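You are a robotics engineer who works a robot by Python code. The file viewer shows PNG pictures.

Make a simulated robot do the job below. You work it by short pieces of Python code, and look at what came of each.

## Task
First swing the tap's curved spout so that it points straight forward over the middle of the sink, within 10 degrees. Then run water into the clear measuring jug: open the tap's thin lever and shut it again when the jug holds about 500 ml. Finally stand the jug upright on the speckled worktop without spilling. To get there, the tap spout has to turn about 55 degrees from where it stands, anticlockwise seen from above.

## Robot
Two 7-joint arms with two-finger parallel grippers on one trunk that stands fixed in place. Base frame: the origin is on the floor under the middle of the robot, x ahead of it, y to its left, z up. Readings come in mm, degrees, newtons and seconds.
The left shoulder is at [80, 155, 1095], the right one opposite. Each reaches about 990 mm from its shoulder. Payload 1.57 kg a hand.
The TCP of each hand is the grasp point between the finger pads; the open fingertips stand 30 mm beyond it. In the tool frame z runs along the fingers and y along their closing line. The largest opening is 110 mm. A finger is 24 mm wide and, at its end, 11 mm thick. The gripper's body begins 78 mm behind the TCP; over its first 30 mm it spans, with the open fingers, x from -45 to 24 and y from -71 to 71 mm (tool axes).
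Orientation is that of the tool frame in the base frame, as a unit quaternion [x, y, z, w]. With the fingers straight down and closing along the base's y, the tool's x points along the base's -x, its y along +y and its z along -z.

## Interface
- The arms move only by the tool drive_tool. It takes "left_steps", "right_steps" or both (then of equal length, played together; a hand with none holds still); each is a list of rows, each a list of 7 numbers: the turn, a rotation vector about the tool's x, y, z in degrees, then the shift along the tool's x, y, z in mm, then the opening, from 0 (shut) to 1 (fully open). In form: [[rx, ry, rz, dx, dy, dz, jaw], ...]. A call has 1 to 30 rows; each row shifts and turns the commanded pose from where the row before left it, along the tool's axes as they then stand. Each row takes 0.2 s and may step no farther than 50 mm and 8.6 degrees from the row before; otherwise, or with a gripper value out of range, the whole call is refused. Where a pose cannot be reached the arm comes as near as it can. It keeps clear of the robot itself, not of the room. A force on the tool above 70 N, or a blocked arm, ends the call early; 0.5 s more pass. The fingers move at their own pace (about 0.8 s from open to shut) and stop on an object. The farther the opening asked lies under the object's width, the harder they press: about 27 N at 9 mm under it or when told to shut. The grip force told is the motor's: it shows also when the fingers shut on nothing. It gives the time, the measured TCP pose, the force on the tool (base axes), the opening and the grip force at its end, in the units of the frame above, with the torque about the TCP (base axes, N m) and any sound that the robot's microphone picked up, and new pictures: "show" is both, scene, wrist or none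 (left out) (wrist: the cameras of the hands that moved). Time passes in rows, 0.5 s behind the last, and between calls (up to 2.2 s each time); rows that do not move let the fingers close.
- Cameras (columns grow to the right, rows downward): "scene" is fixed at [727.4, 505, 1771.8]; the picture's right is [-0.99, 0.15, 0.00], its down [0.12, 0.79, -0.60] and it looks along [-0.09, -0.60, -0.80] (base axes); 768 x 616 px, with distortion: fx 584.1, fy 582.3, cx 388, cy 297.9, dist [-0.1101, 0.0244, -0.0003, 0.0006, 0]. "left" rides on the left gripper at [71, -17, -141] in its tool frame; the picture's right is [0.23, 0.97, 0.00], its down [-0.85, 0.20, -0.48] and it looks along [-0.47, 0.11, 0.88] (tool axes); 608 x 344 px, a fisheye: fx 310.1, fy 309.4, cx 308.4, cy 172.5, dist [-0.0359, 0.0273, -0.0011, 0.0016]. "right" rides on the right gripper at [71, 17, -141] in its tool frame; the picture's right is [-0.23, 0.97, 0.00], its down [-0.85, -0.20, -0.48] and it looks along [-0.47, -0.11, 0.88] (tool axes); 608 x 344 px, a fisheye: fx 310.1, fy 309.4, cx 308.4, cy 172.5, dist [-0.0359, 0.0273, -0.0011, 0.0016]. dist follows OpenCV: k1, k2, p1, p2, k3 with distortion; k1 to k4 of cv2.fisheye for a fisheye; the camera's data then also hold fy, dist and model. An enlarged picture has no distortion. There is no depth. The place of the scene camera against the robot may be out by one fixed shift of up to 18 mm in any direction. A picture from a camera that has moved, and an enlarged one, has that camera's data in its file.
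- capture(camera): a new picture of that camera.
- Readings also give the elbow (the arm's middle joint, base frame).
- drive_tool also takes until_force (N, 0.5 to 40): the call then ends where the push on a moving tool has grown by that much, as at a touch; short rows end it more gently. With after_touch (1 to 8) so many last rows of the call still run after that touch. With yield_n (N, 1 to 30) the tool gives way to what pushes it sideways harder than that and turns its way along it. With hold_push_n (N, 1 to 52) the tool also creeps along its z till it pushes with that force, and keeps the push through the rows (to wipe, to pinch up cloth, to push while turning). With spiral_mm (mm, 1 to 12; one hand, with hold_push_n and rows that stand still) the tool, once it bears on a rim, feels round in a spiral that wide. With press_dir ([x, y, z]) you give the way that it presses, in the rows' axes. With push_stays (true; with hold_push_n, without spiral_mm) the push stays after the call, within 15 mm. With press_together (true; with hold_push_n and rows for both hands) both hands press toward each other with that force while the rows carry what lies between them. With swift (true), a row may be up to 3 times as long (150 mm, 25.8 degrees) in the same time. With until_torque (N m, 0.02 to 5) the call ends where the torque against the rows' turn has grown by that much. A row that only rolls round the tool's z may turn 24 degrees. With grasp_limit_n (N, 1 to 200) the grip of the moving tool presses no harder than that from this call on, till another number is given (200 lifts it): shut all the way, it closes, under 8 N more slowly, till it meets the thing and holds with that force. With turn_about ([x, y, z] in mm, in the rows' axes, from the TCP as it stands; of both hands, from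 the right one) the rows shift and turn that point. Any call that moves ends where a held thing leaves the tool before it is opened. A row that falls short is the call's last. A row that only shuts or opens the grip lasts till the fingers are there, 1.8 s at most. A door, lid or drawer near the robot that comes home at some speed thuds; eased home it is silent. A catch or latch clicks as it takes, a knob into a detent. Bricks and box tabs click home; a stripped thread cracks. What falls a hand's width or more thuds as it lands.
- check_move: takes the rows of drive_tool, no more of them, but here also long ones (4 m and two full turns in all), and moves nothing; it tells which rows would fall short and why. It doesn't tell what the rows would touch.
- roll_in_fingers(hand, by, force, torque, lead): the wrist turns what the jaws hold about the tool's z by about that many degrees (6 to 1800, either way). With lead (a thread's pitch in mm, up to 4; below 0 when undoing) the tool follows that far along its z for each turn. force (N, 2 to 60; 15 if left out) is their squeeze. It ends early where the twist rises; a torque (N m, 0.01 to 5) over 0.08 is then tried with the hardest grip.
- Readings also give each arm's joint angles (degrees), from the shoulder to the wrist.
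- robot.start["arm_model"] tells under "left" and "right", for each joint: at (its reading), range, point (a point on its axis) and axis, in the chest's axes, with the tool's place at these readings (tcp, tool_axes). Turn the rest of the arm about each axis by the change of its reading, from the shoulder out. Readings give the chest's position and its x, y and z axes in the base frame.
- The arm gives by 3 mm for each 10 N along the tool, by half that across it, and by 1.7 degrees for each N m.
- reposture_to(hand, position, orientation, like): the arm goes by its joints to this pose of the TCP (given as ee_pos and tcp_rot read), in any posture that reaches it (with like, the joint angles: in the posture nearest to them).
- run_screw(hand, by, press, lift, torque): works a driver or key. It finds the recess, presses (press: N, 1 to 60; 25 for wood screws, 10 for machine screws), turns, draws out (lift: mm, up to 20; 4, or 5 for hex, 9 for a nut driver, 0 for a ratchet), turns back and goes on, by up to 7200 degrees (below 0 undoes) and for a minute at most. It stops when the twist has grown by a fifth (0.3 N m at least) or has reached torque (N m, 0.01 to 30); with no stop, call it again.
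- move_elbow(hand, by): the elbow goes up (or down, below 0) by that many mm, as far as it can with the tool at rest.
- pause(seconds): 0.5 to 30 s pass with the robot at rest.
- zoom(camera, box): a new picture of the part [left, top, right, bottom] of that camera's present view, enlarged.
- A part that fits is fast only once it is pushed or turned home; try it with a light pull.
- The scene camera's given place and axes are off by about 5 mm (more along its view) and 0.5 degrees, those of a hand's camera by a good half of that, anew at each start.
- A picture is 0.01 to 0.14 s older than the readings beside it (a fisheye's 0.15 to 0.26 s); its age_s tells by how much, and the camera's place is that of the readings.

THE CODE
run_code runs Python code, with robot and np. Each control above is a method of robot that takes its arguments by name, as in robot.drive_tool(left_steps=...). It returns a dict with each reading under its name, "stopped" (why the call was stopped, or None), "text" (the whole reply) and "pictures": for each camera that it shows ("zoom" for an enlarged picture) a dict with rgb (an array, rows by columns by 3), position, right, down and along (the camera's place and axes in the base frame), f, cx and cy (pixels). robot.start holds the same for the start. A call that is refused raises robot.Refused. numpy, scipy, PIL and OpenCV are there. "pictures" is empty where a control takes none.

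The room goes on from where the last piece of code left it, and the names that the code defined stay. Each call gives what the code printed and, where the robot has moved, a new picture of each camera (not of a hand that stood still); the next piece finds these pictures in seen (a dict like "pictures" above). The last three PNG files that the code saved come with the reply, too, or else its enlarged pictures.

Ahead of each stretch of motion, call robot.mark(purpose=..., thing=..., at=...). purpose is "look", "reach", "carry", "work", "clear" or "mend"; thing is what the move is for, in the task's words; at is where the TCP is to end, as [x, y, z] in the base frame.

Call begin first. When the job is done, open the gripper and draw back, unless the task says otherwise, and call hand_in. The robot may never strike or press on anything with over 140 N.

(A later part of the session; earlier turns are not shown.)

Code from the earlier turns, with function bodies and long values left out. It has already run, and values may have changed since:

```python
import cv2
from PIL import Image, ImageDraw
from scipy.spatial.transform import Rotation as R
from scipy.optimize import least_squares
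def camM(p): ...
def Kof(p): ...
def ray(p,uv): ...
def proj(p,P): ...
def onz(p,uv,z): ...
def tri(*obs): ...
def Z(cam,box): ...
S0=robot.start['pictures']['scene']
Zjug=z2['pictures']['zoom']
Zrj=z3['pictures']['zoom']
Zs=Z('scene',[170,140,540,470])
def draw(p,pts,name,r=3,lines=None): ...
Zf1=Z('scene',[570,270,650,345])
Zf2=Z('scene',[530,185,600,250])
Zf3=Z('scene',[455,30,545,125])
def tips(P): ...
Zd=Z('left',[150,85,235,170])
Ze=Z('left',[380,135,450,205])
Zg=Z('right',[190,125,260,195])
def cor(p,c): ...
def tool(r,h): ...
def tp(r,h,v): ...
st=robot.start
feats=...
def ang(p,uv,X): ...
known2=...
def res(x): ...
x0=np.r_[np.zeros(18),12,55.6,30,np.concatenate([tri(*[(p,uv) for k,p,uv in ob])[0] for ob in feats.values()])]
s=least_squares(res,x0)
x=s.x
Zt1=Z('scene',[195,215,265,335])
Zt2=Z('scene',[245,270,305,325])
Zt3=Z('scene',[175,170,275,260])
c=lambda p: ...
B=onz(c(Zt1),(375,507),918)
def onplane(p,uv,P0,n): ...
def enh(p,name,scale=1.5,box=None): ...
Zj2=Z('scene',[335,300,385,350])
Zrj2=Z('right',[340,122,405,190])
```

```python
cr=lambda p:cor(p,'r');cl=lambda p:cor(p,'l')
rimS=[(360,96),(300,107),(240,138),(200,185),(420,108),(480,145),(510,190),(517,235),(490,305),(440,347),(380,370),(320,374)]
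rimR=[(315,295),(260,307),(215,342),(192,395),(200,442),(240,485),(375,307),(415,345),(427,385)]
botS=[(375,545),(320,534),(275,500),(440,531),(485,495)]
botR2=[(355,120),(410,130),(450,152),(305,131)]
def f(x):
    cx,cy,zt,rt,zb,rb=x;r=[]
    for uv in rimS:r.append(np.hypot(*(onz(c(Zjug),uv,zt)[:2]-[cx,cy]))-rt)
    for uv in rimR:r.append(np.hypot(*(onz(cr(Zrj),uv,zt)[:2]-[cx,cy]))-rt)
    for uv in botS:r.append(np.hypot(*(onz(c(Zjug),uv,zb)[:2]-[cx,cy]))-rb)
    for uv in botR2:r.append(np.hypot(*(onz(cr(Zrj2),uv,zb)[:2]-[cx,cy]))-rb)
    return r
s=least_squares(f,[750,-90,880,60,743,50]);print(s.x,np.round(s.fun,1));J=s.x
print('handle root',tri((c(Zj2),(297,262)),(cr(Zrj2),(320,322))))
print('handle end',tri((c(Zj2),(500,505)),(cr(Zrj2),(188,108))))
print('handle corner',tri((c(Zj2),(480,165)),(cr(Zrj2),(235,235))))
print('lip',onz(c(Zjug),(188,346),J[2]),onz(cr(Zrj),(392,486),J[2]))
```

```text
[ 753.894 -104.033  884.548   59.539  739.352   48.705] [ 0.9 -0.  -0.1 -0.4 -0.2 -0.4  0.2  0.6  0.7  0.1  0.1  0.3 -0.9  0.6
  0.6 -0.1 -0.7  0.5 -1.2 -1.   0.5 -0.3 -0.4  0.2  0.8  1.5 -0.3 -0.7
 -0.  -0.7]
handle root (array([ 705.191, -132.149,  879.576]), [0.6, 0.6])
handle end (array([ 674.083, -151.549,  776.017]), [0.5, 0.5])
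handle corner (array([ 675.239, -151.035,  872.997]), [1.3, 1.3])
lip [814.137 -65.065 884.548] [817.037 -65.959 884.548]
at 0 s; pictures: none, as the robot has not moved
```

```python
from scipy.spatial.transform import Slerp, RotationSpline
from scipy.interpolate import CubicSpline, PchipInterpolator
last=robot.start
JAW={'left':1.0,'right':1.0}
def ori(yaw,pitch,roll=0):
    # fingers point along heading yaw, pitch degrees below level; pitch 90,yaw 0 = start pose
    return R.from_euler('z',yaw,degrees=True)*R.from_euler('y',pitch-90,degrees=True)*R.from_quat([0,1,0,0])*R.from_euler('z',roll,degrees=True)
def rows_from(P0,Q0,poses):
    rows=[]
    for P,Q,j in poses:
        rows.append([*np.degrees((Q0.inv()*Q).as_rotvec()),*Q0.inv().apply(P-P0),float(j)]);P0,Q0=P,Q
    return [[round(float(v),3) for v in r] for r in rows]
def plan(h,way,jaw=None,mm=35,deg=7,n=None,start=None):
    P0,Q0=start or tool(last,h)
    Ps=np.array([P0]+[np.array(w[0],float) for w in way]);Qs=R.concatenate([Q0]+[w[1] for w in way])
    seg=[max(np.linalg.norm(Ps[i+1]-Ps[i])/mm,np.degrees((Qs[i].inv()*Qs[i+1]).magnitude())/deg,1e-3) for i in range(len(way))]
    T=np.r_[0,np.cumsum(seg)];fp=PchipInterpolator(T,Ps);fq=Slerp(T,Qs)
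    j0=JAW[h];j1=j0 if jaw is None else jaw
    N=n or max(2,int(np.ceil(T[-1]))+1)
    while True:
        k=max(1,min(4,N//3));v=np.array([min(1,(i+1)/(k+1),(N-i)/(k+1)) for i in range(N)]);u=np.cumsum(v)/v.sum();u[-1]=1
        poses=[(fp(t*T[-1]),fq(min(t*T[-1],T[-1])),j0+(j1-j0)*min(1,t*1.5)) for t in u]
        rows=rows_from(P0,Q0,poses);a=np.array(rows)
        if n or (np.linalg.norm(a[:,:3],axis=1).max()<=min(8.5,deg*1.15) and np.linalg.norm(a[:,3:6],axis=1).max()<=min(49,mm*1.2)): return rows
        N+=1
def rep(r,hs=('left','right')):
    print('t',r['t'],'stopped',r['stopped'])
    for h in hs:
        P,Q=tool(r,h);z=Q.apply([0,0,1]);y=Q.apply([0,1,0])
        print(h,P,'yaw %.1f pitch %.1f'%(np.degrees(np.arctan2(-y[0],y[1])),np.degrees(np.arcsin(-z[2]))),'F',r[h+'_wrist_force'],'T',r[h+'_ft_torque'],'w',r[h+'_grip_width'],'g',r[h+'_finger_force'],'q',r[h+'_joint angles'],'el',r[h+'_elbow'])
    for l in r['text'].split('\n'):
        if 'sound' in l.lower() or 'heard' in l.lower(): print(l)
def drive(**kw):
    global last
    last=robot.drive_tool(**kw)
    hs=[h for h in('left','right') if h+'_steps' in kw]
    for h in hs: JAW[h]=kw[h+'_steps'][-1][6]
    rep(last,hs);return last
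def fk(h,q):
    m=robot.start['arm_model'][h];pts=[np.array(p) for p in m['point']]+[np.array(m['tcp'])];ax=[np.array(a) for a in m['axis']];A=np.array(m['tool_axes']).T
    for i in range(7):
        r=R.from_rotvec(ax[i]*np.radians(q[i]-m['at'][i]))
        for k in range(i+1,8): pts[k]=pts[i]+r.apply(pts[k]-pts[i])
        for k in range(i+1,7): ax[k]=r.apply(ax[k])
        A=r.as_matrix()@A
    return np.array(pts)+robot.start['chest position'],A
AX=np.array([928.,-157.,0])
def sp(a,r=191,z=1160): return AX+[r*np.cos(np.radians(a)),r*np.sin(np.radians(a)),z]
Qa=ori(-45,30);Pa=sp(125)-Qa.apply([0,0,95])
rows=plan('left',[(Pa,Qa)],jaw=0.6);print(Pa,len(rows))
print(robot.check_move(left_steps=rows)['text'])
P0,Q0=tool(last,'left')
full=rows_from(P0,Q0,[(Pa,Qa,.6),(sp(125),Qa,.6)]+[(sp(a),ori(a-170,30),.2) for a in (140,155,170,180)]+[(np.array([660,-160,1150.]),ori(15,45),.5),(np.array([650,-160,980.]),ori(30,75),.5),(np.array([675,-151,830.]),ori(30,78),.5)])
print(robot.check_move(left_steps=full)['text'])
```

```text
[ 760.272   57.633 1207.5  ] 14
every row is in reach
left hand would fall short: row 6, 7, 8 (row 6: the arm would meet the other arm; short by 17.0 mm and 5.0 degrees; another posture of the arm reaches the last pose)
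at 0 s; pictures: scene
```

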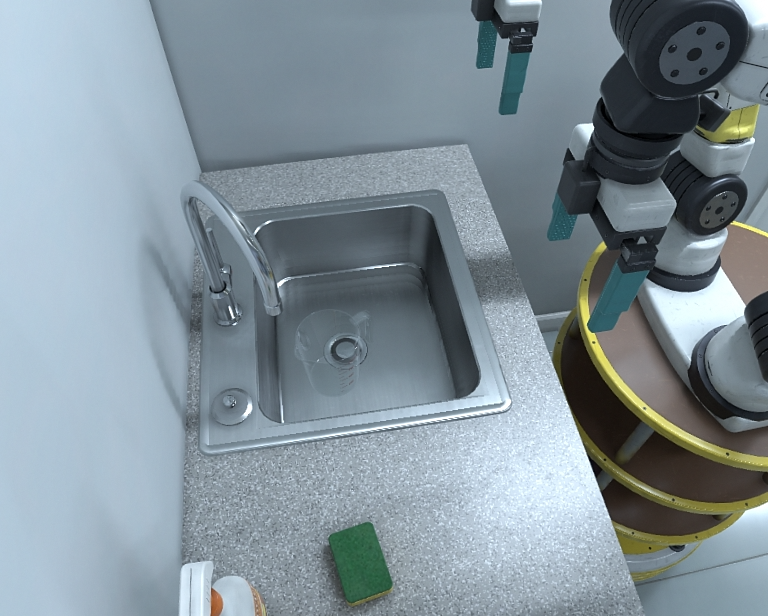

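```python
LV=np.array([928,-221,1050.]);Qr=ori(35,25);Pr=LV-Qr.apply([0,0,100])
PR0,QR0=tool(last,'right')
Lw=[(Pa,Qa,.6),(sp(125),Qa,.6)]+[(sp(a),ori(a-170,30),.2) for a in (140,155,170,180)]+[(np.array([665,-165,1170.]),ori(12,38),.5),(np.array([640,-165,1000.]),ori(25,65),.5),(np.array([675,-151,830.]),ori(30,75),.5),(np.array([640,-157,870.]),ori(0,75),.5)]
full=rows_from(P0,Q0,Lw)
fr=rows_from(PR0,QR0,[(Pr,Qr,.4)]*len(Lw))
print(Pr,robot.check_move(left_steps=full,right_steps=fr)['text'])
```

```text
[ 853.76  -272.984 1092.262] every row is in reach
at 0 s; pictures: scene
```

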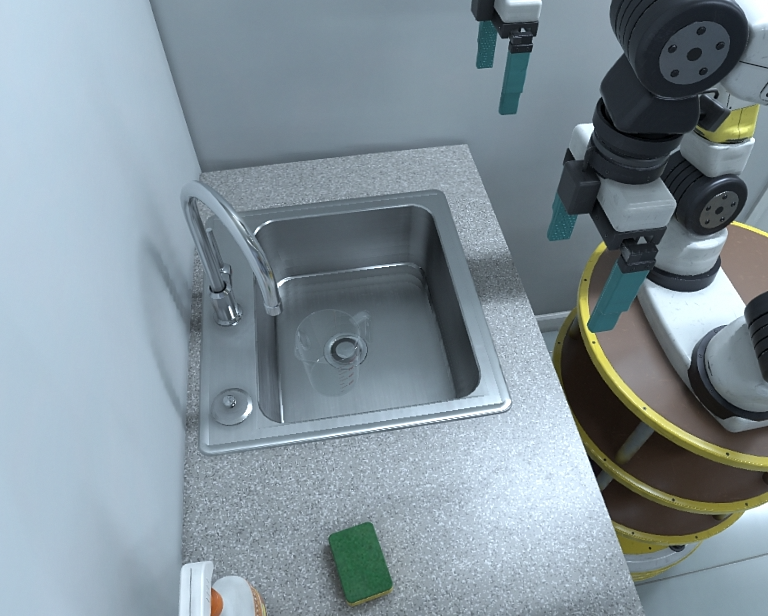

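```python
nl=len(plan('left',[(Pa,Qa)]));nr=len(plan('right',[(Pr,Qr)]));n=max(nl,nr)
robot.mark(purpose='reach',thing="the tap's curved spout",at=[float(v) for v in Pa])
drive(left_steps=plan('left',[(Pa,Qa)],jaw=.6,n=n),right_steps=plan('right',[(Pr,Qr)],jaw=.45,n=n));
```

```text
t 4.2 stopped None
left [ 758.6   57.1 1209.1] yaw -44.8 pitch 30.1 F [0.3, 0.2, 0.1] T [0.01, 0.0, 0.02] w 65.0 g 0.0 q [16.2, 24.3, 20.4, 90.2, 49.0, 32.4, -83.5] el [268.1, 250.2, 1429.4]
right [ 853.7 -272.  1091.8] yaw 34.8 pitch 24.8 F [-0.4, -0.7, -0.4] T [0.01, -0.03, -0.05] w 48.8 g 0.0 q [33.2, 45.5, 22.2, 72.1, 55.3, 36.6, -100.4] el [342.8, -347.1, 1318.5]
at 4 s; pictures: scene, right, left
```

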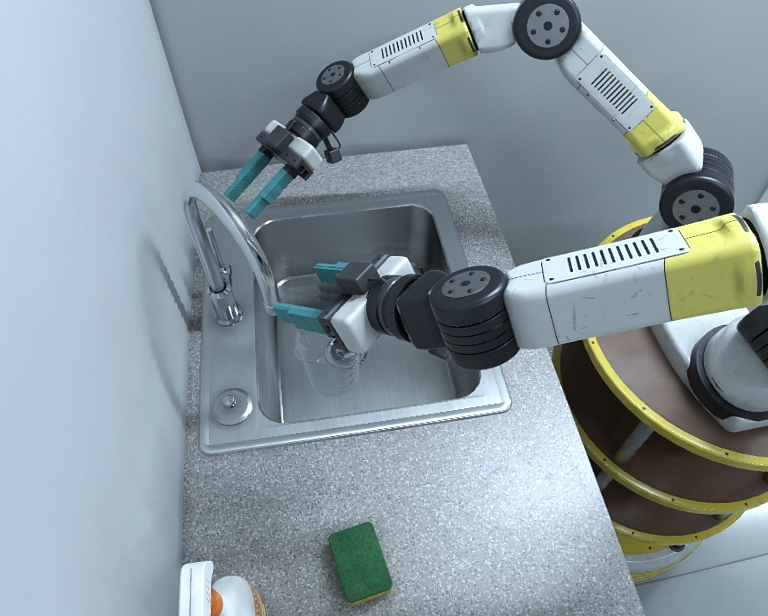

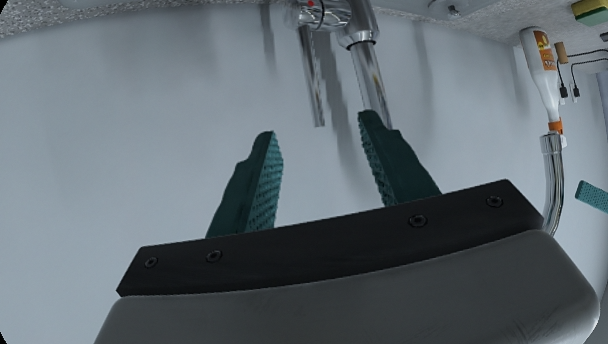

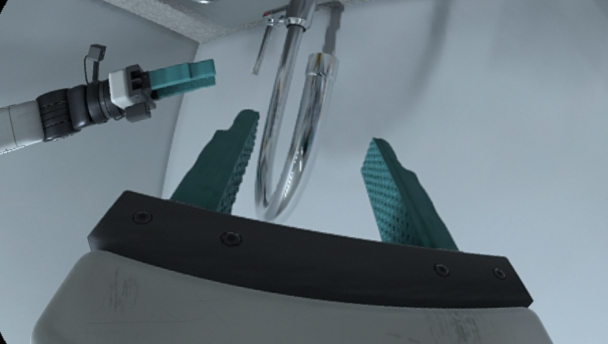

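```python
S1,R1,L1=seen['scene'],seen['right'],seen['left'];r1=last
Zlev=Z('right',[270,0,400,135]);Zno=Z('left',[240,0,350,100]);Zno2=Z('right',[525,115,585,175])
```

```text
at 4 s; pictures: 035_zoom.png, 036_zoom.png, 037_zoom.png
```

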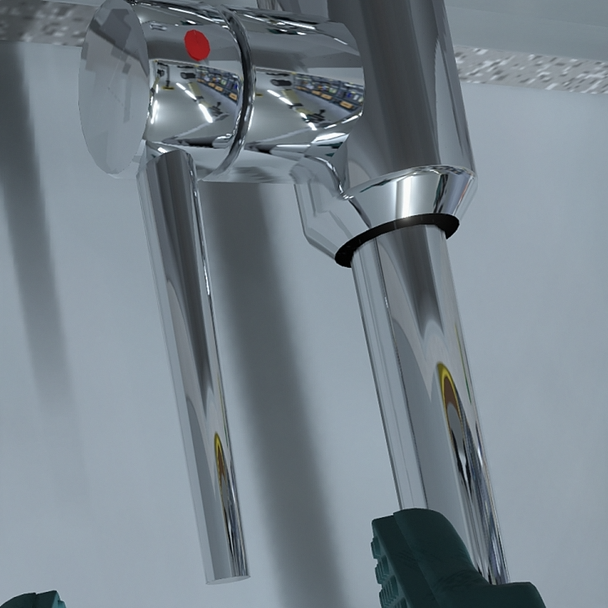

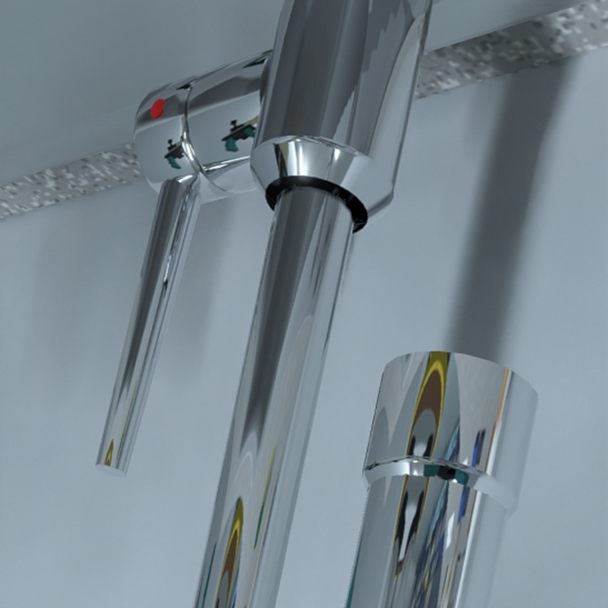

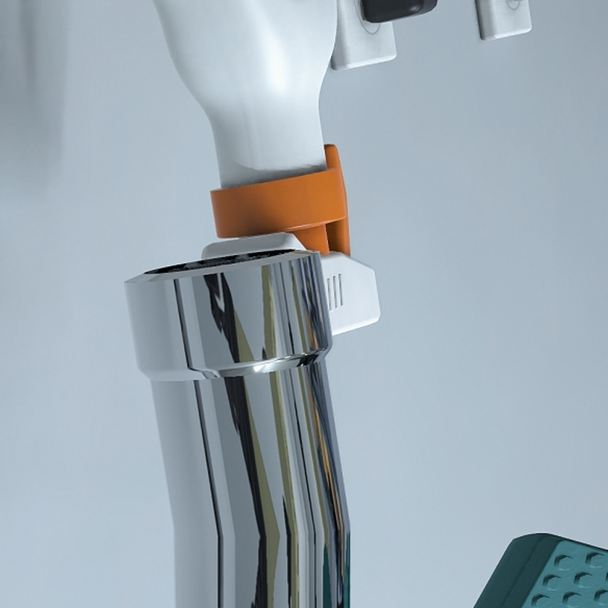

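```python
N0=tri((c(Zt2),(378,428)),(cl(Zno),(461,381)),(cr(Zno2),(222,267)));print('nozzle',N0)
A0=tri((c(Zt1),(323,366)),(cl(Zno),(317,208)),(cr(Zlev),(397,243)));print('axis',A0)
print('lever tip',tri((c(Zt1),(275,75)),(cl(Zno),(111,470)),(cr(Zlev),(227,580))))
print('lever root',tri((c(Zt1),(338,262)),(cl(Zno),(180,185)),(cr(Zlev),(165,165))))
print('dot',tri((c(Zt1),(395,291)),(cl(Zno),(157,109)),(cr(Zlev),(197,45))))
d=N0[0]-A0[0];print(np.hypot(*d[:2]),np.degrees(np.arctan2(d[1],d[0])))
print('uncorrected',tri((Zno,(461,381)),(Zno2,(222,267))),tri((Zno,(317,208)),(Zlev,(397,243))),tri((Zno,(111,470)),(Zlev,(227,580))))
```

```text
nozzle (array([ 817.929,   -2.248, 1117.438]), [1.1, 1.4, 1.3])
axis (array([ 927.133, -158.139,  996.679]), [1.3, 1.3, 0.5])
lever tip (array([ 927.206, -224.122, 1069.056]), [1.3, 1.3, 0.4])
lever root (array([ 926.392, -218.785,  979.774]), [1.7, 2.0, 0.9])
dot (array([ 909.965, -216.253,  964.692]), [1.6, 1.5, 0.6])
190.33521262087203 125.01193034565438
uncorrected (array([ 814.095,    4.378, 1116.261]), [0.6, 0.6]) (array([ 922.612, -151.556,  995.89 ]), [1.1, 1.1]) (array([ 922.339, -217.468, 1067.752]), [1.0, 1.0])
at 4 s; pictures: none, as the robot has not moved
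```

```python
AX=np.array([927.2,-158.1,0]);G=sp(125,193,1160)
robot.mark(purpose='reach',thing="the tap's curved spout",at=[float(v) for v in G])
rows=plan('left',[(G,Qa)],jaw=.5,mm=22)+[[0,0,0,0,0,0,0]]
drive(left_steps=rows,grasp_limit_n=10);
```

```text
t 8.5 stopped None
left [ 815.2   -1.3 1160.4] yaw -45.4 pitch 30.0 F [0.1, 1.8, -0.1] T [0.02, 0.0, 0.06] w 23.2 g 8.2 q [9.0, 35.7, 19.7, 81.1, 45.8, 26.9, -81.2] el [336.9, 230.4, 1385.2]
at 9 s; pictures: scene, left
```

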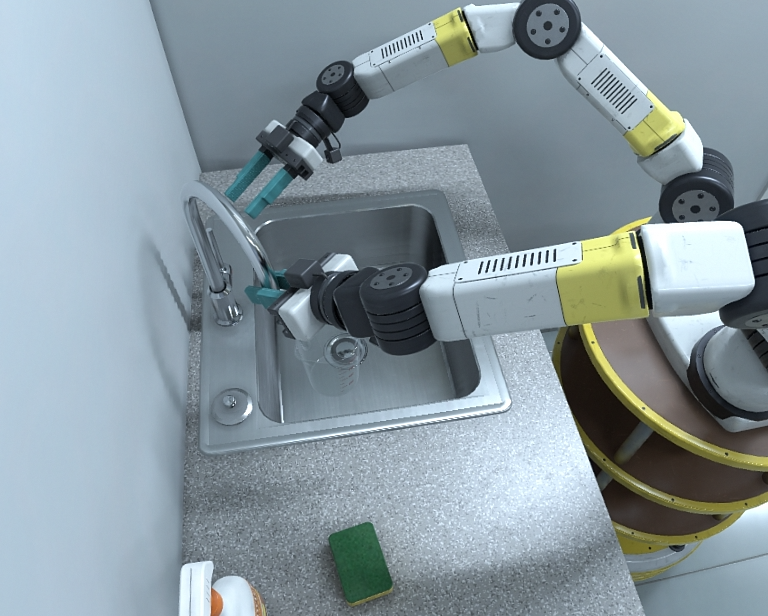

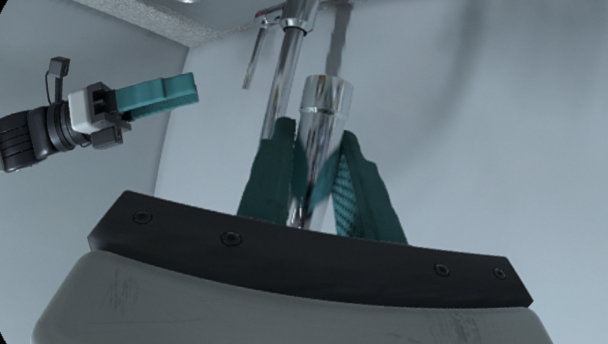

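```python
def prof(N,k=3):
    v=np.array([min(1,(i+1)/(k+1),(N-i)/(k+1)) for i in range(N)]);return np.cumsum(v)/v.sum()
def arc(h,C,axis,deg,N,jaw,turn=1.0,k=3):
    P0,Q0=tool(last,h);axis=np.array(axis,float);ps=[]
    for u in prof(N,k):
        r=R.from_rotvec(axis*np.radians(deg*u));ps.append((C+r.apply(P0-C),R.from_rotvec(axis*np.radians(deg*u*turn))*Q0,jaw))
    return rows_from(P0,Q0,ps),ps[-1][0]
rows,E=arc('left',AX,[0,0,1],55.3,16,0)
robot.mark(purpose='work',thing="the tap's curved spout",at=[float(v) for v in E])
drive(left_steps=rows);
```

```text
t 12.0 stopped None
left [ 735.5 -160.6 1159.1] yaw 10.0 pitch 30.4 F [1.1, -0.1, 1.0] T [0.08, 0.0, 0.05] w 23.2 g 8.9 q [-37.9, 37.4, 3.6, 85.7, 97.7, -48.7, -79.6] el [290.6, 34.7, 1408.2]
at 12 s; pictures: scene, left
```

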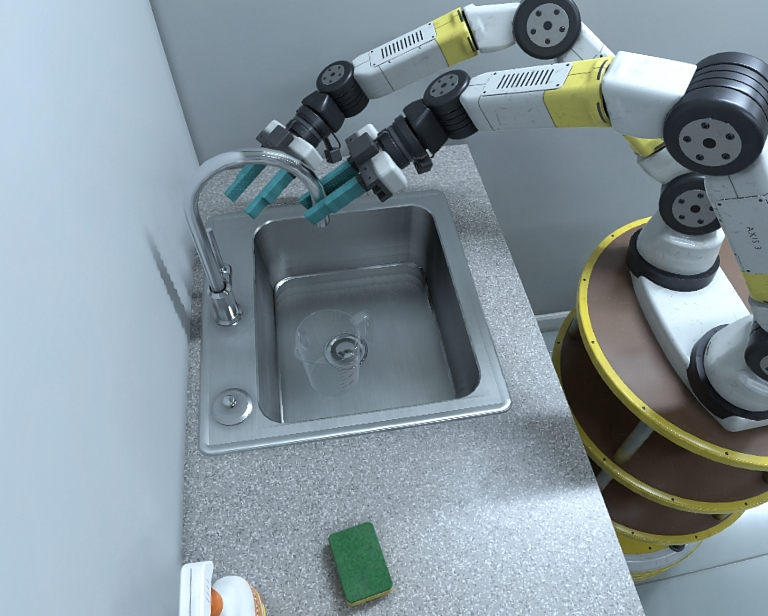

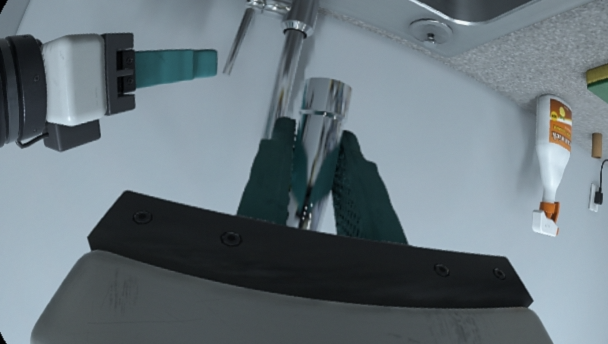

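```python
JC=np.array([753.9,-104.0,0]);JY=30.8
def jp(C,yaw,rad,z): return np.array([C[0]-rad*np.cos(np.radians(yaw)),C[1]-rad*np.sin(np.radians(yaw)),z])
P0,Q0=tool(last,'left')
for pit in (80,):
  Qj=ori(JY,pit);Gj=jp(JC,JY,91,820);Pj=Gj-Qj.apply([0,0,125])
  W=[(P0-Q0.apply([0,0,65]),Q0,.5),(np.array([635,-172,1090.]),ori(22,58),.5),(Pj,Qj,.5),(Gj,Qj,.5)]
  for y2,y3 in((10,30),(0,30),(15,45)):
    W2=W+[(jp((740,-160),y2,91,845),ori(y2,pit),0),(jp((660,-130),y2,91,1030),ori(y2,pit),0),(jp((610,215),y3,91,1030),ori(y3,pit),0),(jp((610,215),y3,91,991),ori(y3,pit),0),(jp((610,215),y3,112,1110),ori(y3,pit),0)]
    print(pit,y2,y3,robot.check_move(left_steps=rows_from(P0,Q0,W2))['text'])
print(Pj,Gj)
Zs2=Z('scene',[175,120,375,280])
```

```text
80 10 30 every row is in reach
80 0 30 every row is in reach
80 15 45 every row is in reach
[ 657.09  -161.71   943.101] [ 675.735 -150.596  820.   ]
at 12 s; pictures: scene, 045_zoom.png
```

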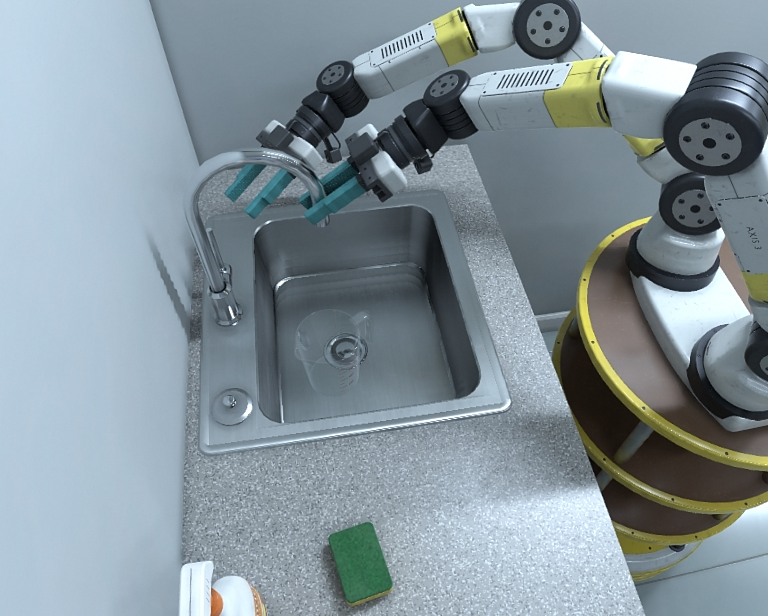

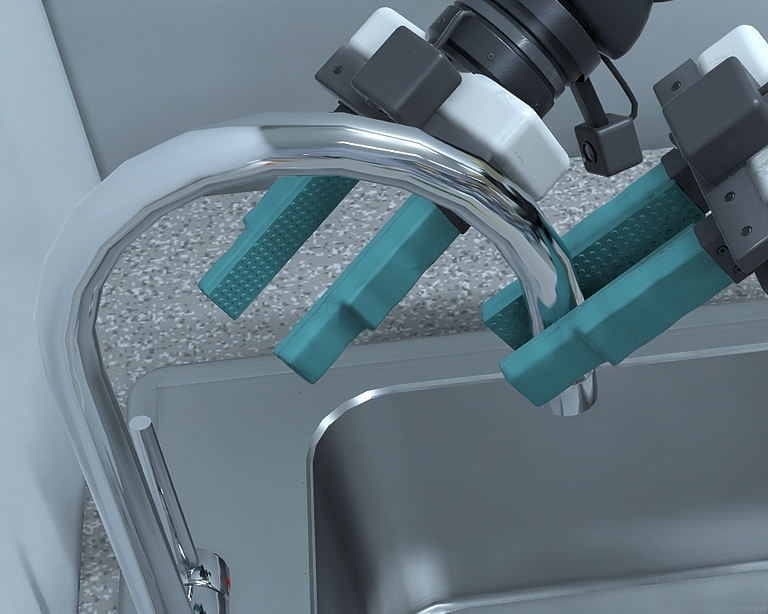

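```python
robot.mark(purpose='reach',thing="the clear measuring jug",at=[float(v) for v in Pj])
JAW['left']=.5
rows=[[0,0,0,0,0,0,.5]]+plan('left',[(np.array([675,-171,1160.]),ori(11,33)),(np.array([642,-172,1085.]),ori(22,58)),(Pj,Qj)],jaw=.5,mm=28,deg=6)
print(len(rows),robot.check_move(left_steps=rows)['text'])
drive(left_steps=rows,grasp_limit_n=200);
```

```text
16 every row is in reach
t 16.9 stopped None
left [ 658.1 -160.2  943.9] yaw 30.7 pitch 79.5 F [0.8, -0.5, -0.6] T [0.0, 0.04, -0.01] w 55.1 g 0.1 q [-22.1, 53.5, 19.2, 74.1, 142.1, -60.1, -95.1] el [387.6, 49.8, 1322.3]
at 17 s; pictures: scene, left
```

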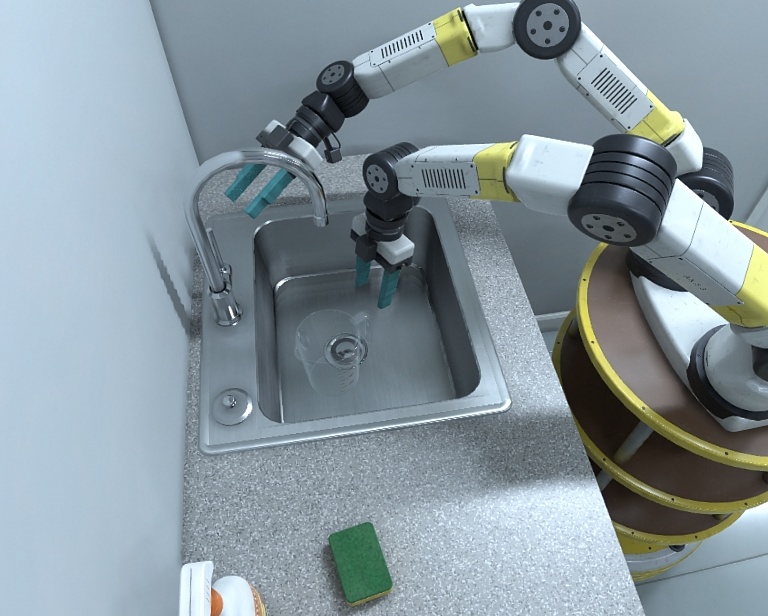

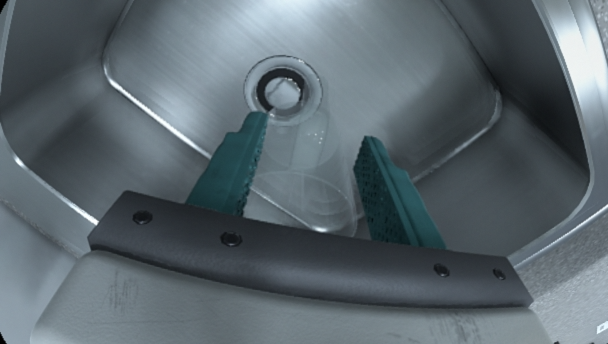

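```python
r2=last
Zh1=Z('left',[245,80,385,220]);enh(Zh1,'a.png')
def circ(C,r,z): return [[C[0]+r*np.cos(t),C[1]+r*np.sin(t),z] for t in np.linspace(0,2*np.pi,60)]
q=cl(Zh1);q['rgb']=np.array(Image.open('a.png'))
draw(q,[[705.2,-132.1,879.6],[674.1,-151.5,776],[675.2,-151,873],[724.4,-159.7,742.8]],'b.png',lines=[circ(JC,59.5,884.5),circ(JC,48.7,739.4)])
Zs3=Z('scene',[295,190,345,235]);draw(c(Zs3),[sp(180,190.3,1117.4)],'c.png',lines=[circ(sp(180,190.3,1117.4),13.5,1117.4)])
```

```text
at 17 s; pictures: a.png, b.png, c.png
```

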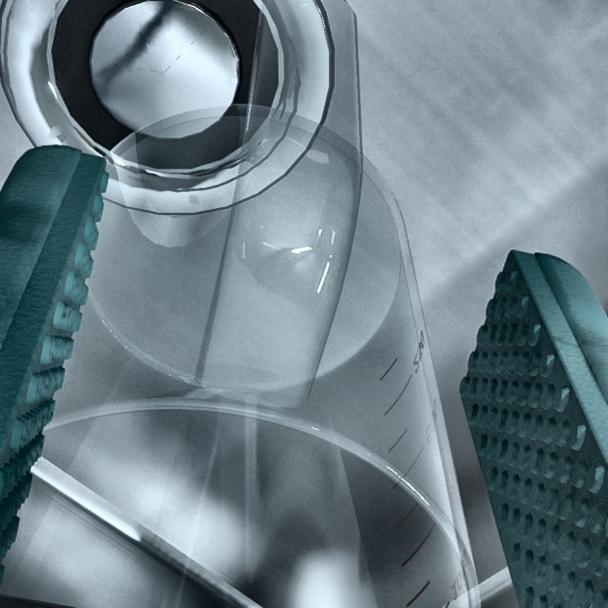

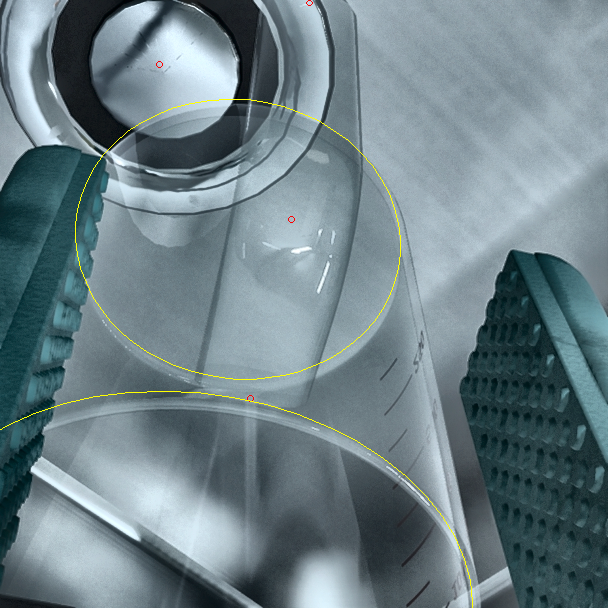

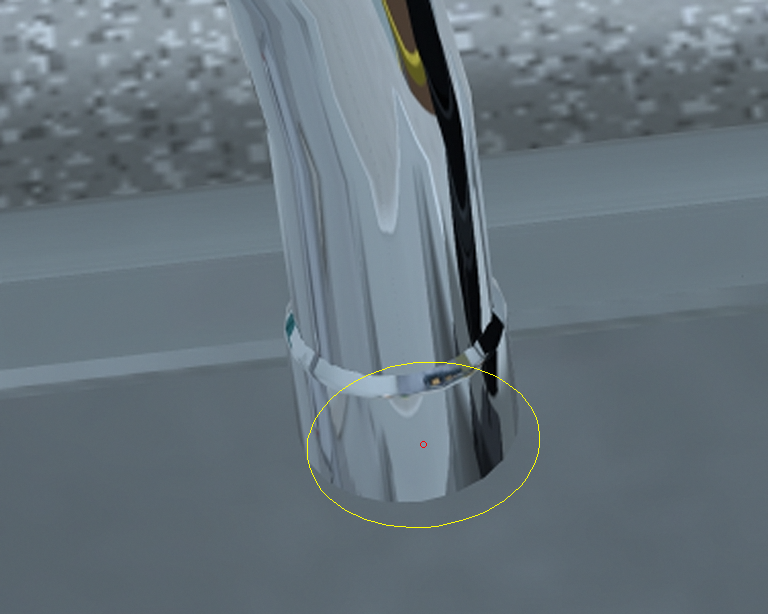

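```python
Gj=jp(JC,JY,88.5,820)
robot.mark(purpose='reach',thing="the clear measuring jug",at=[float(v) for v in Gj])
rows=plan('left',[(Gj,Qj)],jaw=.42,mm=22)+[[0,0,0,0,0,0,0]]
drive(left_steps=rows);
```

```text
t 19.7 stopped None
left [ 677.  -150.1  819.1] yaw 30.6 pitch 80.4 F [0.3, 0.0, 0.4] T [-0.06, 0.07, 0.03] w 21.9 g 27.0 q [-21.3, 65.2, 14.9, 71.1, 140.0, -51.2, -94.9] el [421.9, 32.3, 1246.8]
at 20 s; pictures: scene, left
```

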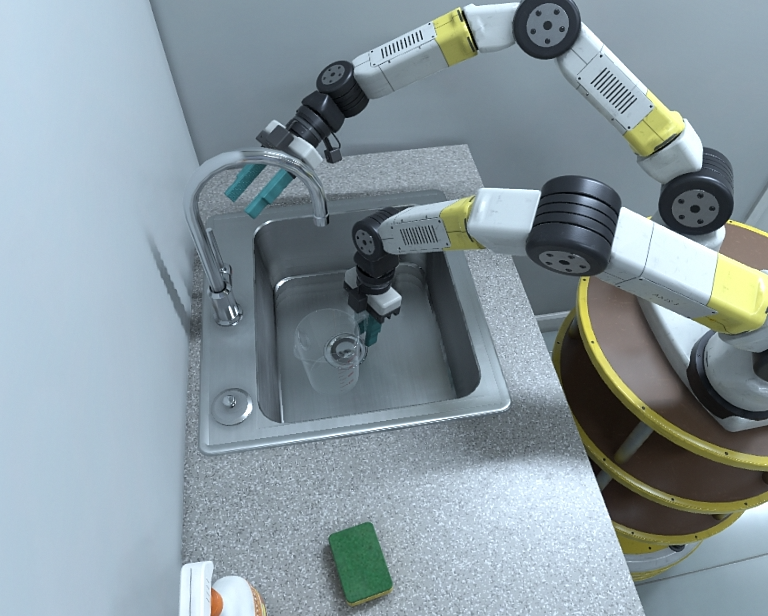

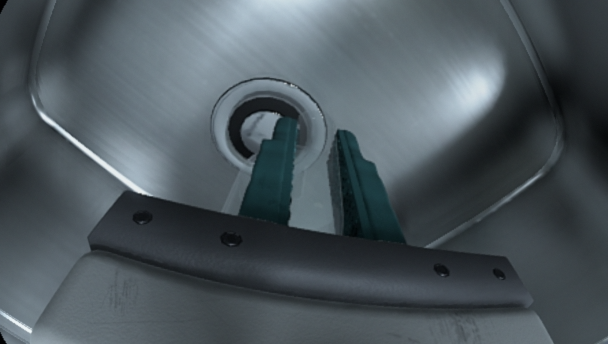

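```python
rg=last;Pg,Qg=tool(last,'left')
Zg0=Z('scene',[280,290,400,405])
Y2=8;Q2=R.from_euler('z',Y2-30.6,degrees=True)*Qg;P2=jp((733,-161),Y2,90,850)
robot.mark(purpose='carry',thing="the clear measuring jug",at=[float(v) for v in P2])
drive(left_steps=plan('left',[(Pg+[-2,-2,18],Qg),(P2,Q2)],mm=10,deg=4));
last=robot.pause(seconds=2);rep(last);base=last
Zg1=Z('scene',[280,240,410,370])
```

```text
t 22.3 stopped None
left [ 643.3 -174.   850.8] yaw 8.7 pitch 80.2 F [0.5, -1.0, -2.2] T [0.0, 0.12, 0.01] w 21.9 g 26.8 q [-19.8, 59.9, 21.2, 79.9, 134.2, -48.7, -108.9] el [411.4, 45.6, 1278.7]
t 24.3 stopped None
left [ 643.4 -173.9  850.8] yaw 8.7 pitch 80.2 F [0.4, 0.7, -1.6] T [-0.03, 0.14, 0.0] w 21.9 g 27.0 q [-19.8, 59.9, 21.2, 79.9, 134.2, -48.7, -108.9] el [411.4, 45.6, 1278.7]
right [ 853.9 -272.  1092.8] yaw 35.1 pitch 24.8 F [-0.4, -0.6, -0.2] T [-0.03, 0.0, 0.01] w 48.8 g 0.1 q [33.2, 45.4, 22.3, 72.3, 55.4, 36.5, -100.4] el [341.1, -344.4, 1316.9]
at 24 s; pictures: scene, left, 054_zoom.png, 057_zoom.png
```

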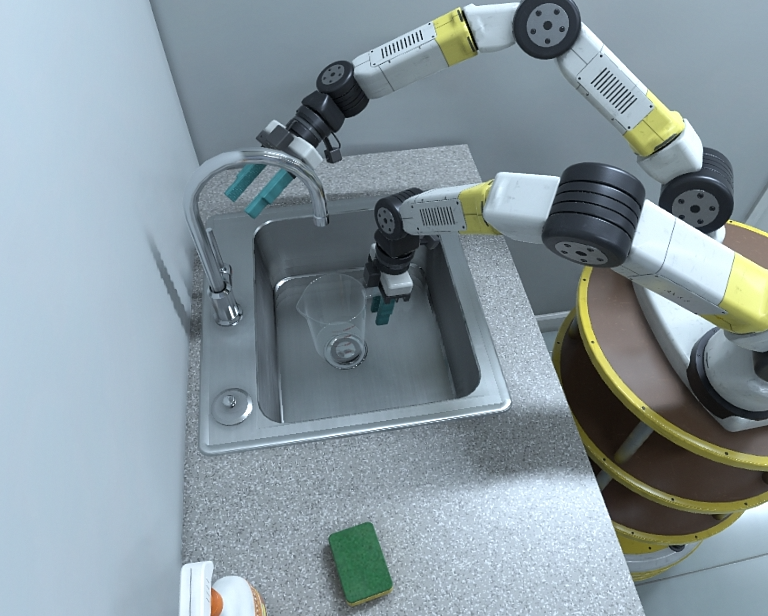

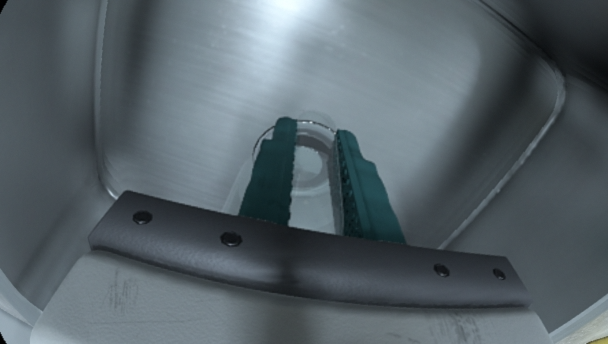

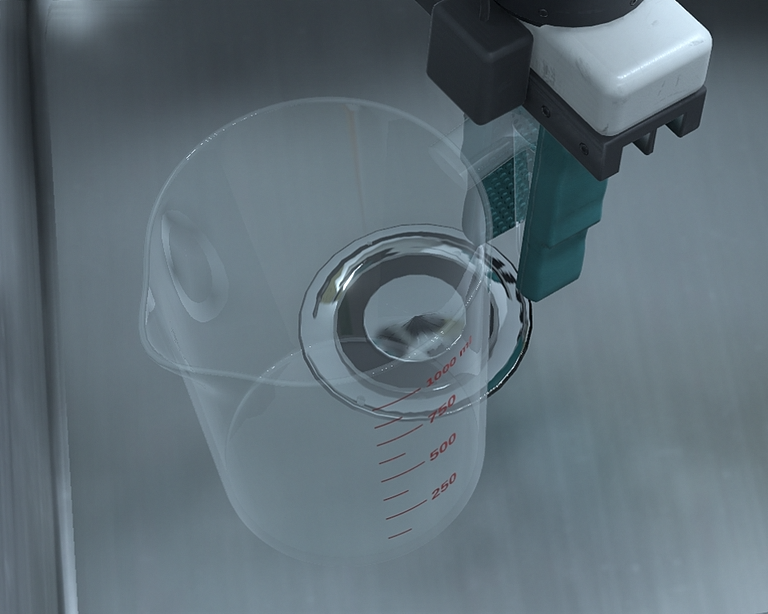

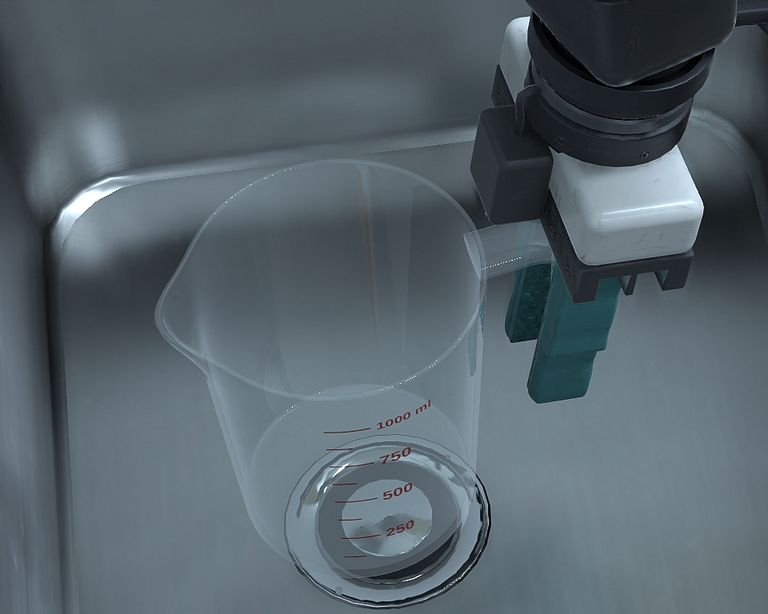

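```python
rim1=[(335,158),(280,171),(230,201),(195,240),(400,169),(450,201),(480,250),(481,305),(450,355),(395,387),(330,399),(270,391)]
pts=np.array([onz(c(Zg1),uv,916)[:2] for uv in rim1]);s=least_squares(lambda x:np.hypot(*(pts-x[:2]).T)-x[2],[735,-160,59]);print('rim',s.x)
print('nozzle',onz(c(Zs3),(410,422),1117.4))
Ql=ori(28,25);LV=np.array([927,-223,1050.]);Gl=LV-Ql.apply([0,0,12])
robot.mark(purpose='reach',thing="the tap's thin lever",at=[float(v) for v in Gl])
drive(right_steps=plan('right',[(Gl,Ql)],jaw=.28,mm=20)+[[0,0,0,0,0,0,0]],grasp_limit_n=10);
Zlev1=Z('right',[250,0,400,200])
```

```text
rim [ 733.527 -162.414   59.112]
nozzle [ 738.147 -161.959 1117.4  ]
t 27.6 stopped None
right [ 917.  -227.2 1054.4] yaw 28.0 pitch 24.9 F [-3.7, 3.8, 0.6] T [0.15, 0.2, 0.15] w 13.1 g 8.4 q [25.3, 53.0, 21.6, 65.4, 56.3, 24.8, -97.1] el [387.0, -317.1, 1277.6]
at 28 s; pictures: scene, right, 060_zoom.png
```

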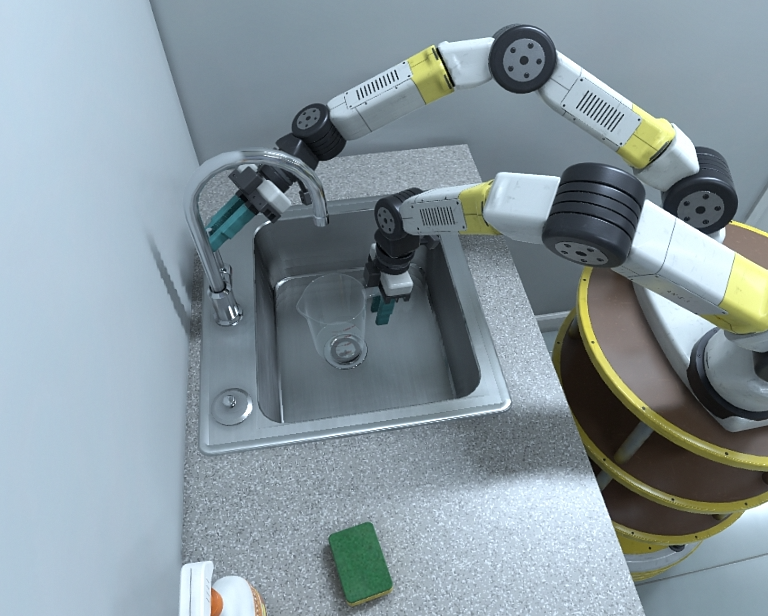

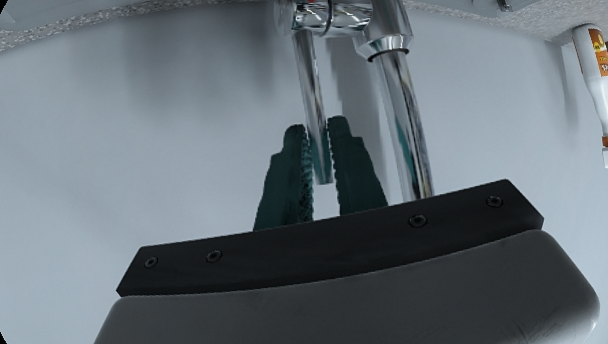

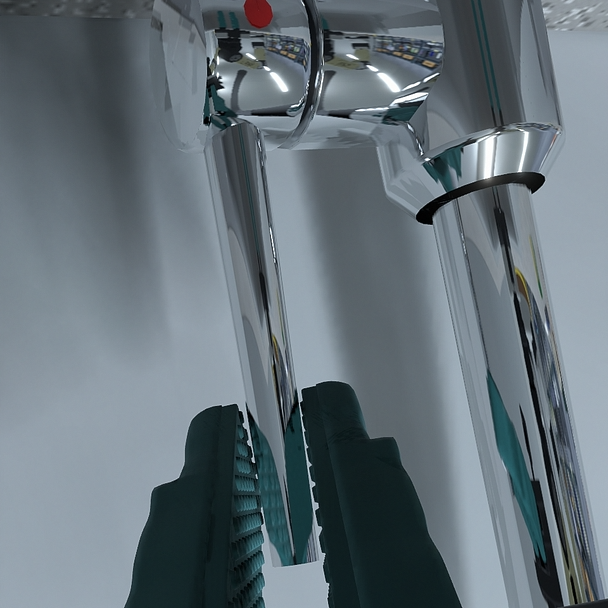

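```python
log=[]
def smp(sec):
    global last
    last=robot.pause(seconds=sec);log.append((last['t'],sec,*last['left_wrist_force'],*last['left_ft_torque'],last['left_ee_pos'][2]));print(log[-1],last['right_wrist_force'],[l for l in last['text'].split('\n') if 'sound' in l.lower()]);return last
for i in range(3): smp(1)
HUB=np.array([926.5,-217,965.]);Pc,Qc=tool(last,'right')
def levpose(a):
    r=R.from_euler('y',-a,degrees=True);return HUB+r.apply(Pc+[-0.5,1.2,0]-HUB),r*Qc
def levrows(a0,a1,N):
    P0,Q0=tool(last,'right');return rows_from(P0,Q0,[(*levpose(a0+(a1-a0)*(i+1)/N),0) for i in range(N)])
robot.mark(purpose='work',thing="the tap's thin lever",at=[float(v) for v in levpose(12)[0]])
r=drive(right_steps=levrows(0,12,4),until_force=10);print(r['text'])
```

```text
(28.6, 1, 0.1, 0.7, -2.5, -0.01, 0.11, -0.02, 850.8) [-4.8, 3.5, 0.6] []
(29.6, 1, 0.1, -0.5, -1.7, -0.04, 0.14, -0.01, 850.8) [-5.1, 3.1, -0.2] []
(30.6, 1, 0.4, -0.7, -0.7, 0.0, 0.13, 0.02, 850.8) [-4.4, 3.4, -0.6] []
t 31.9 stopped None
right [ 899.1 -228.1 1050.9] yaw 27.4 pitch 14.5 F [2.8, 0.1, 0.1] T [0.25, 0.04, 0.02] w 13.3 g 9.0 q [44.3, 62.1, 54.4, 77.1, 71.8, 9.1, -140.6] el [357.2, -405.1, 1222.5]
t: 31.9
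left_ee_pos: [643.6, -173.6, 850.7]
left_tcp_rot: [-0.075, 0.993, 0.01, 0.085]
left_wrist_force: [0.4, -1.1, -1.7]
left_ft_torque: [-0.05, 0.16, 0.02]
left_grip_width: 21.9
left_finger_force: 26.8
left_joint angles: [-19.8, 59.9, 21.2, 79.9, 134.2, -48.7, -108.8]
left_elbow: [409.1, 49.4, 1278.6]
right_ee_pos: [899.1, -228.1, 1050.9]
right_tcp_rot: [-0.215, 0.761, 0.109, 0.602]
right_wrist_force: [2.8, 0.1, 0.1]
right_ft_torque: [0.25, 0.04, 0.02]
right_grip_width: 13.3
right_finger_force: 9.0
right_joint angles: [44.3, 62.1, 54.4, 77.1, 71.8, 9.1, -140.6]
right_elbow: [357.2, -405.1, 1222.5]
right joints allow a turn about the tool's z of: [320.0, -160.0]
chest position: [85.0, -1.0, 1095.0]
chest axes: [[1.0, 0.0002, -0.0044], [-0.0002, 1.0, 0.0014], [0.0044, -0.0014, 1.0]]
at 32 s; pictures: scene, right
```

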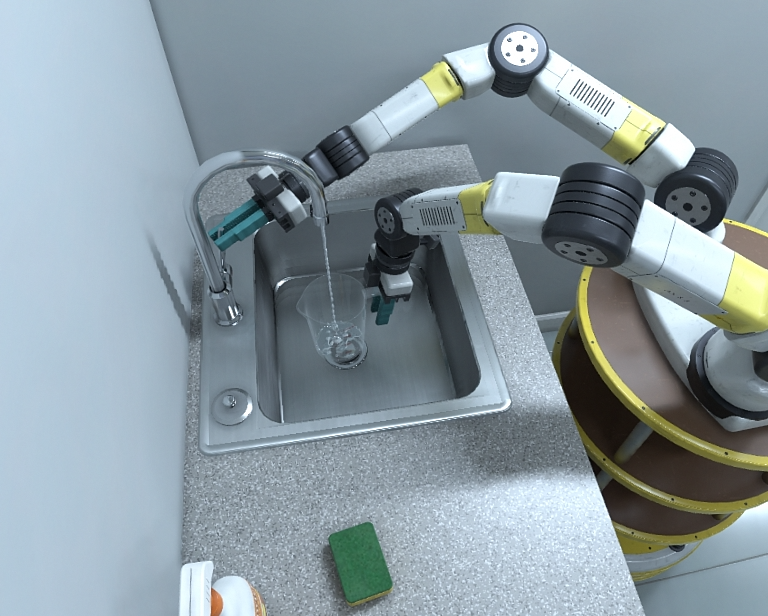

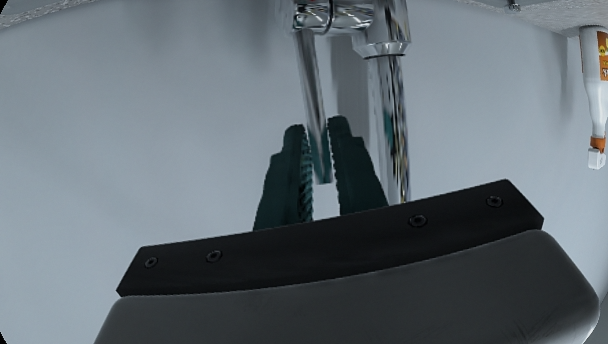

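```python
smp(0.5)
zz=robot.zoom(camera='scene',box=[290,265,385,375]);print(zz.get('t'),zz['text'][-100:])
```

```text
(33.1, 0.5, 0.0, 0.2, -2.0, 0.0, 0.14, -0.02, 850.7) [1.6, -1.7, 1.1] []
None 5.54 times; it has an f, cx and cy of its own
at 34 s; pictures: scene, 068_zoom.png
```

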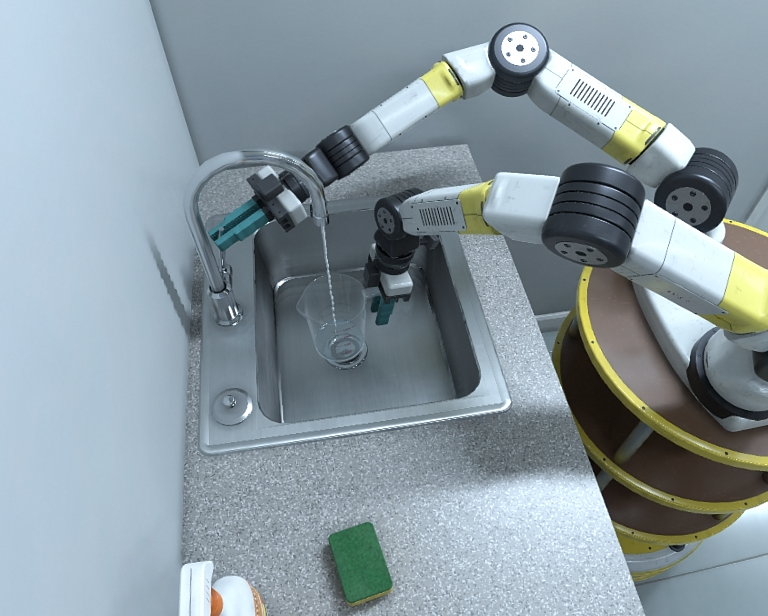

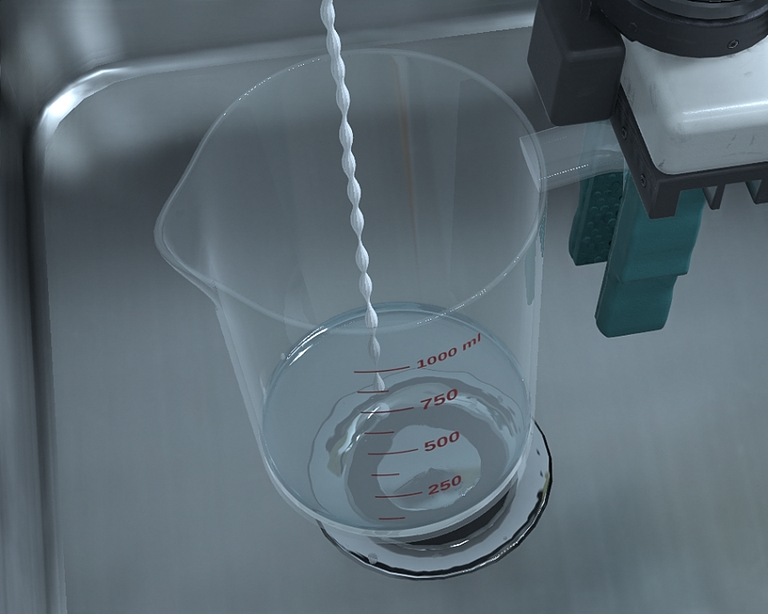

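```python
for i in range(4): smp(1)
zz=robot.zoom(camera='scene',box=[290,265,385,375]);print(zz['text'])
```

```text
(34.6, 1, -0.5, -0.7, -1.7, -0.04, 0.17, -0.01, 850.6) [-0.5, -1.6, 0.4] []
(35.6, 1, -1.1, -0.9, -2.1, -0.05, 0.2, -0.03, 850.6) [1.7, -0.5, 1.0] []
(36.6, 1, -0.5, -0.1, -2.9, -0.05, 0.23, 0.02, 850.5) [-1.4, -1.4, -0.1] []
(37.6, 1, -0.3, -0.3, -2.7, -0.01, 0.24, 0.0, 850.5) [-1.1, -1.7, 0.6] []
5.54 times; it has an f, cx and cy of its own
at 38 s; pictures: scene, 074_zoom.png
```

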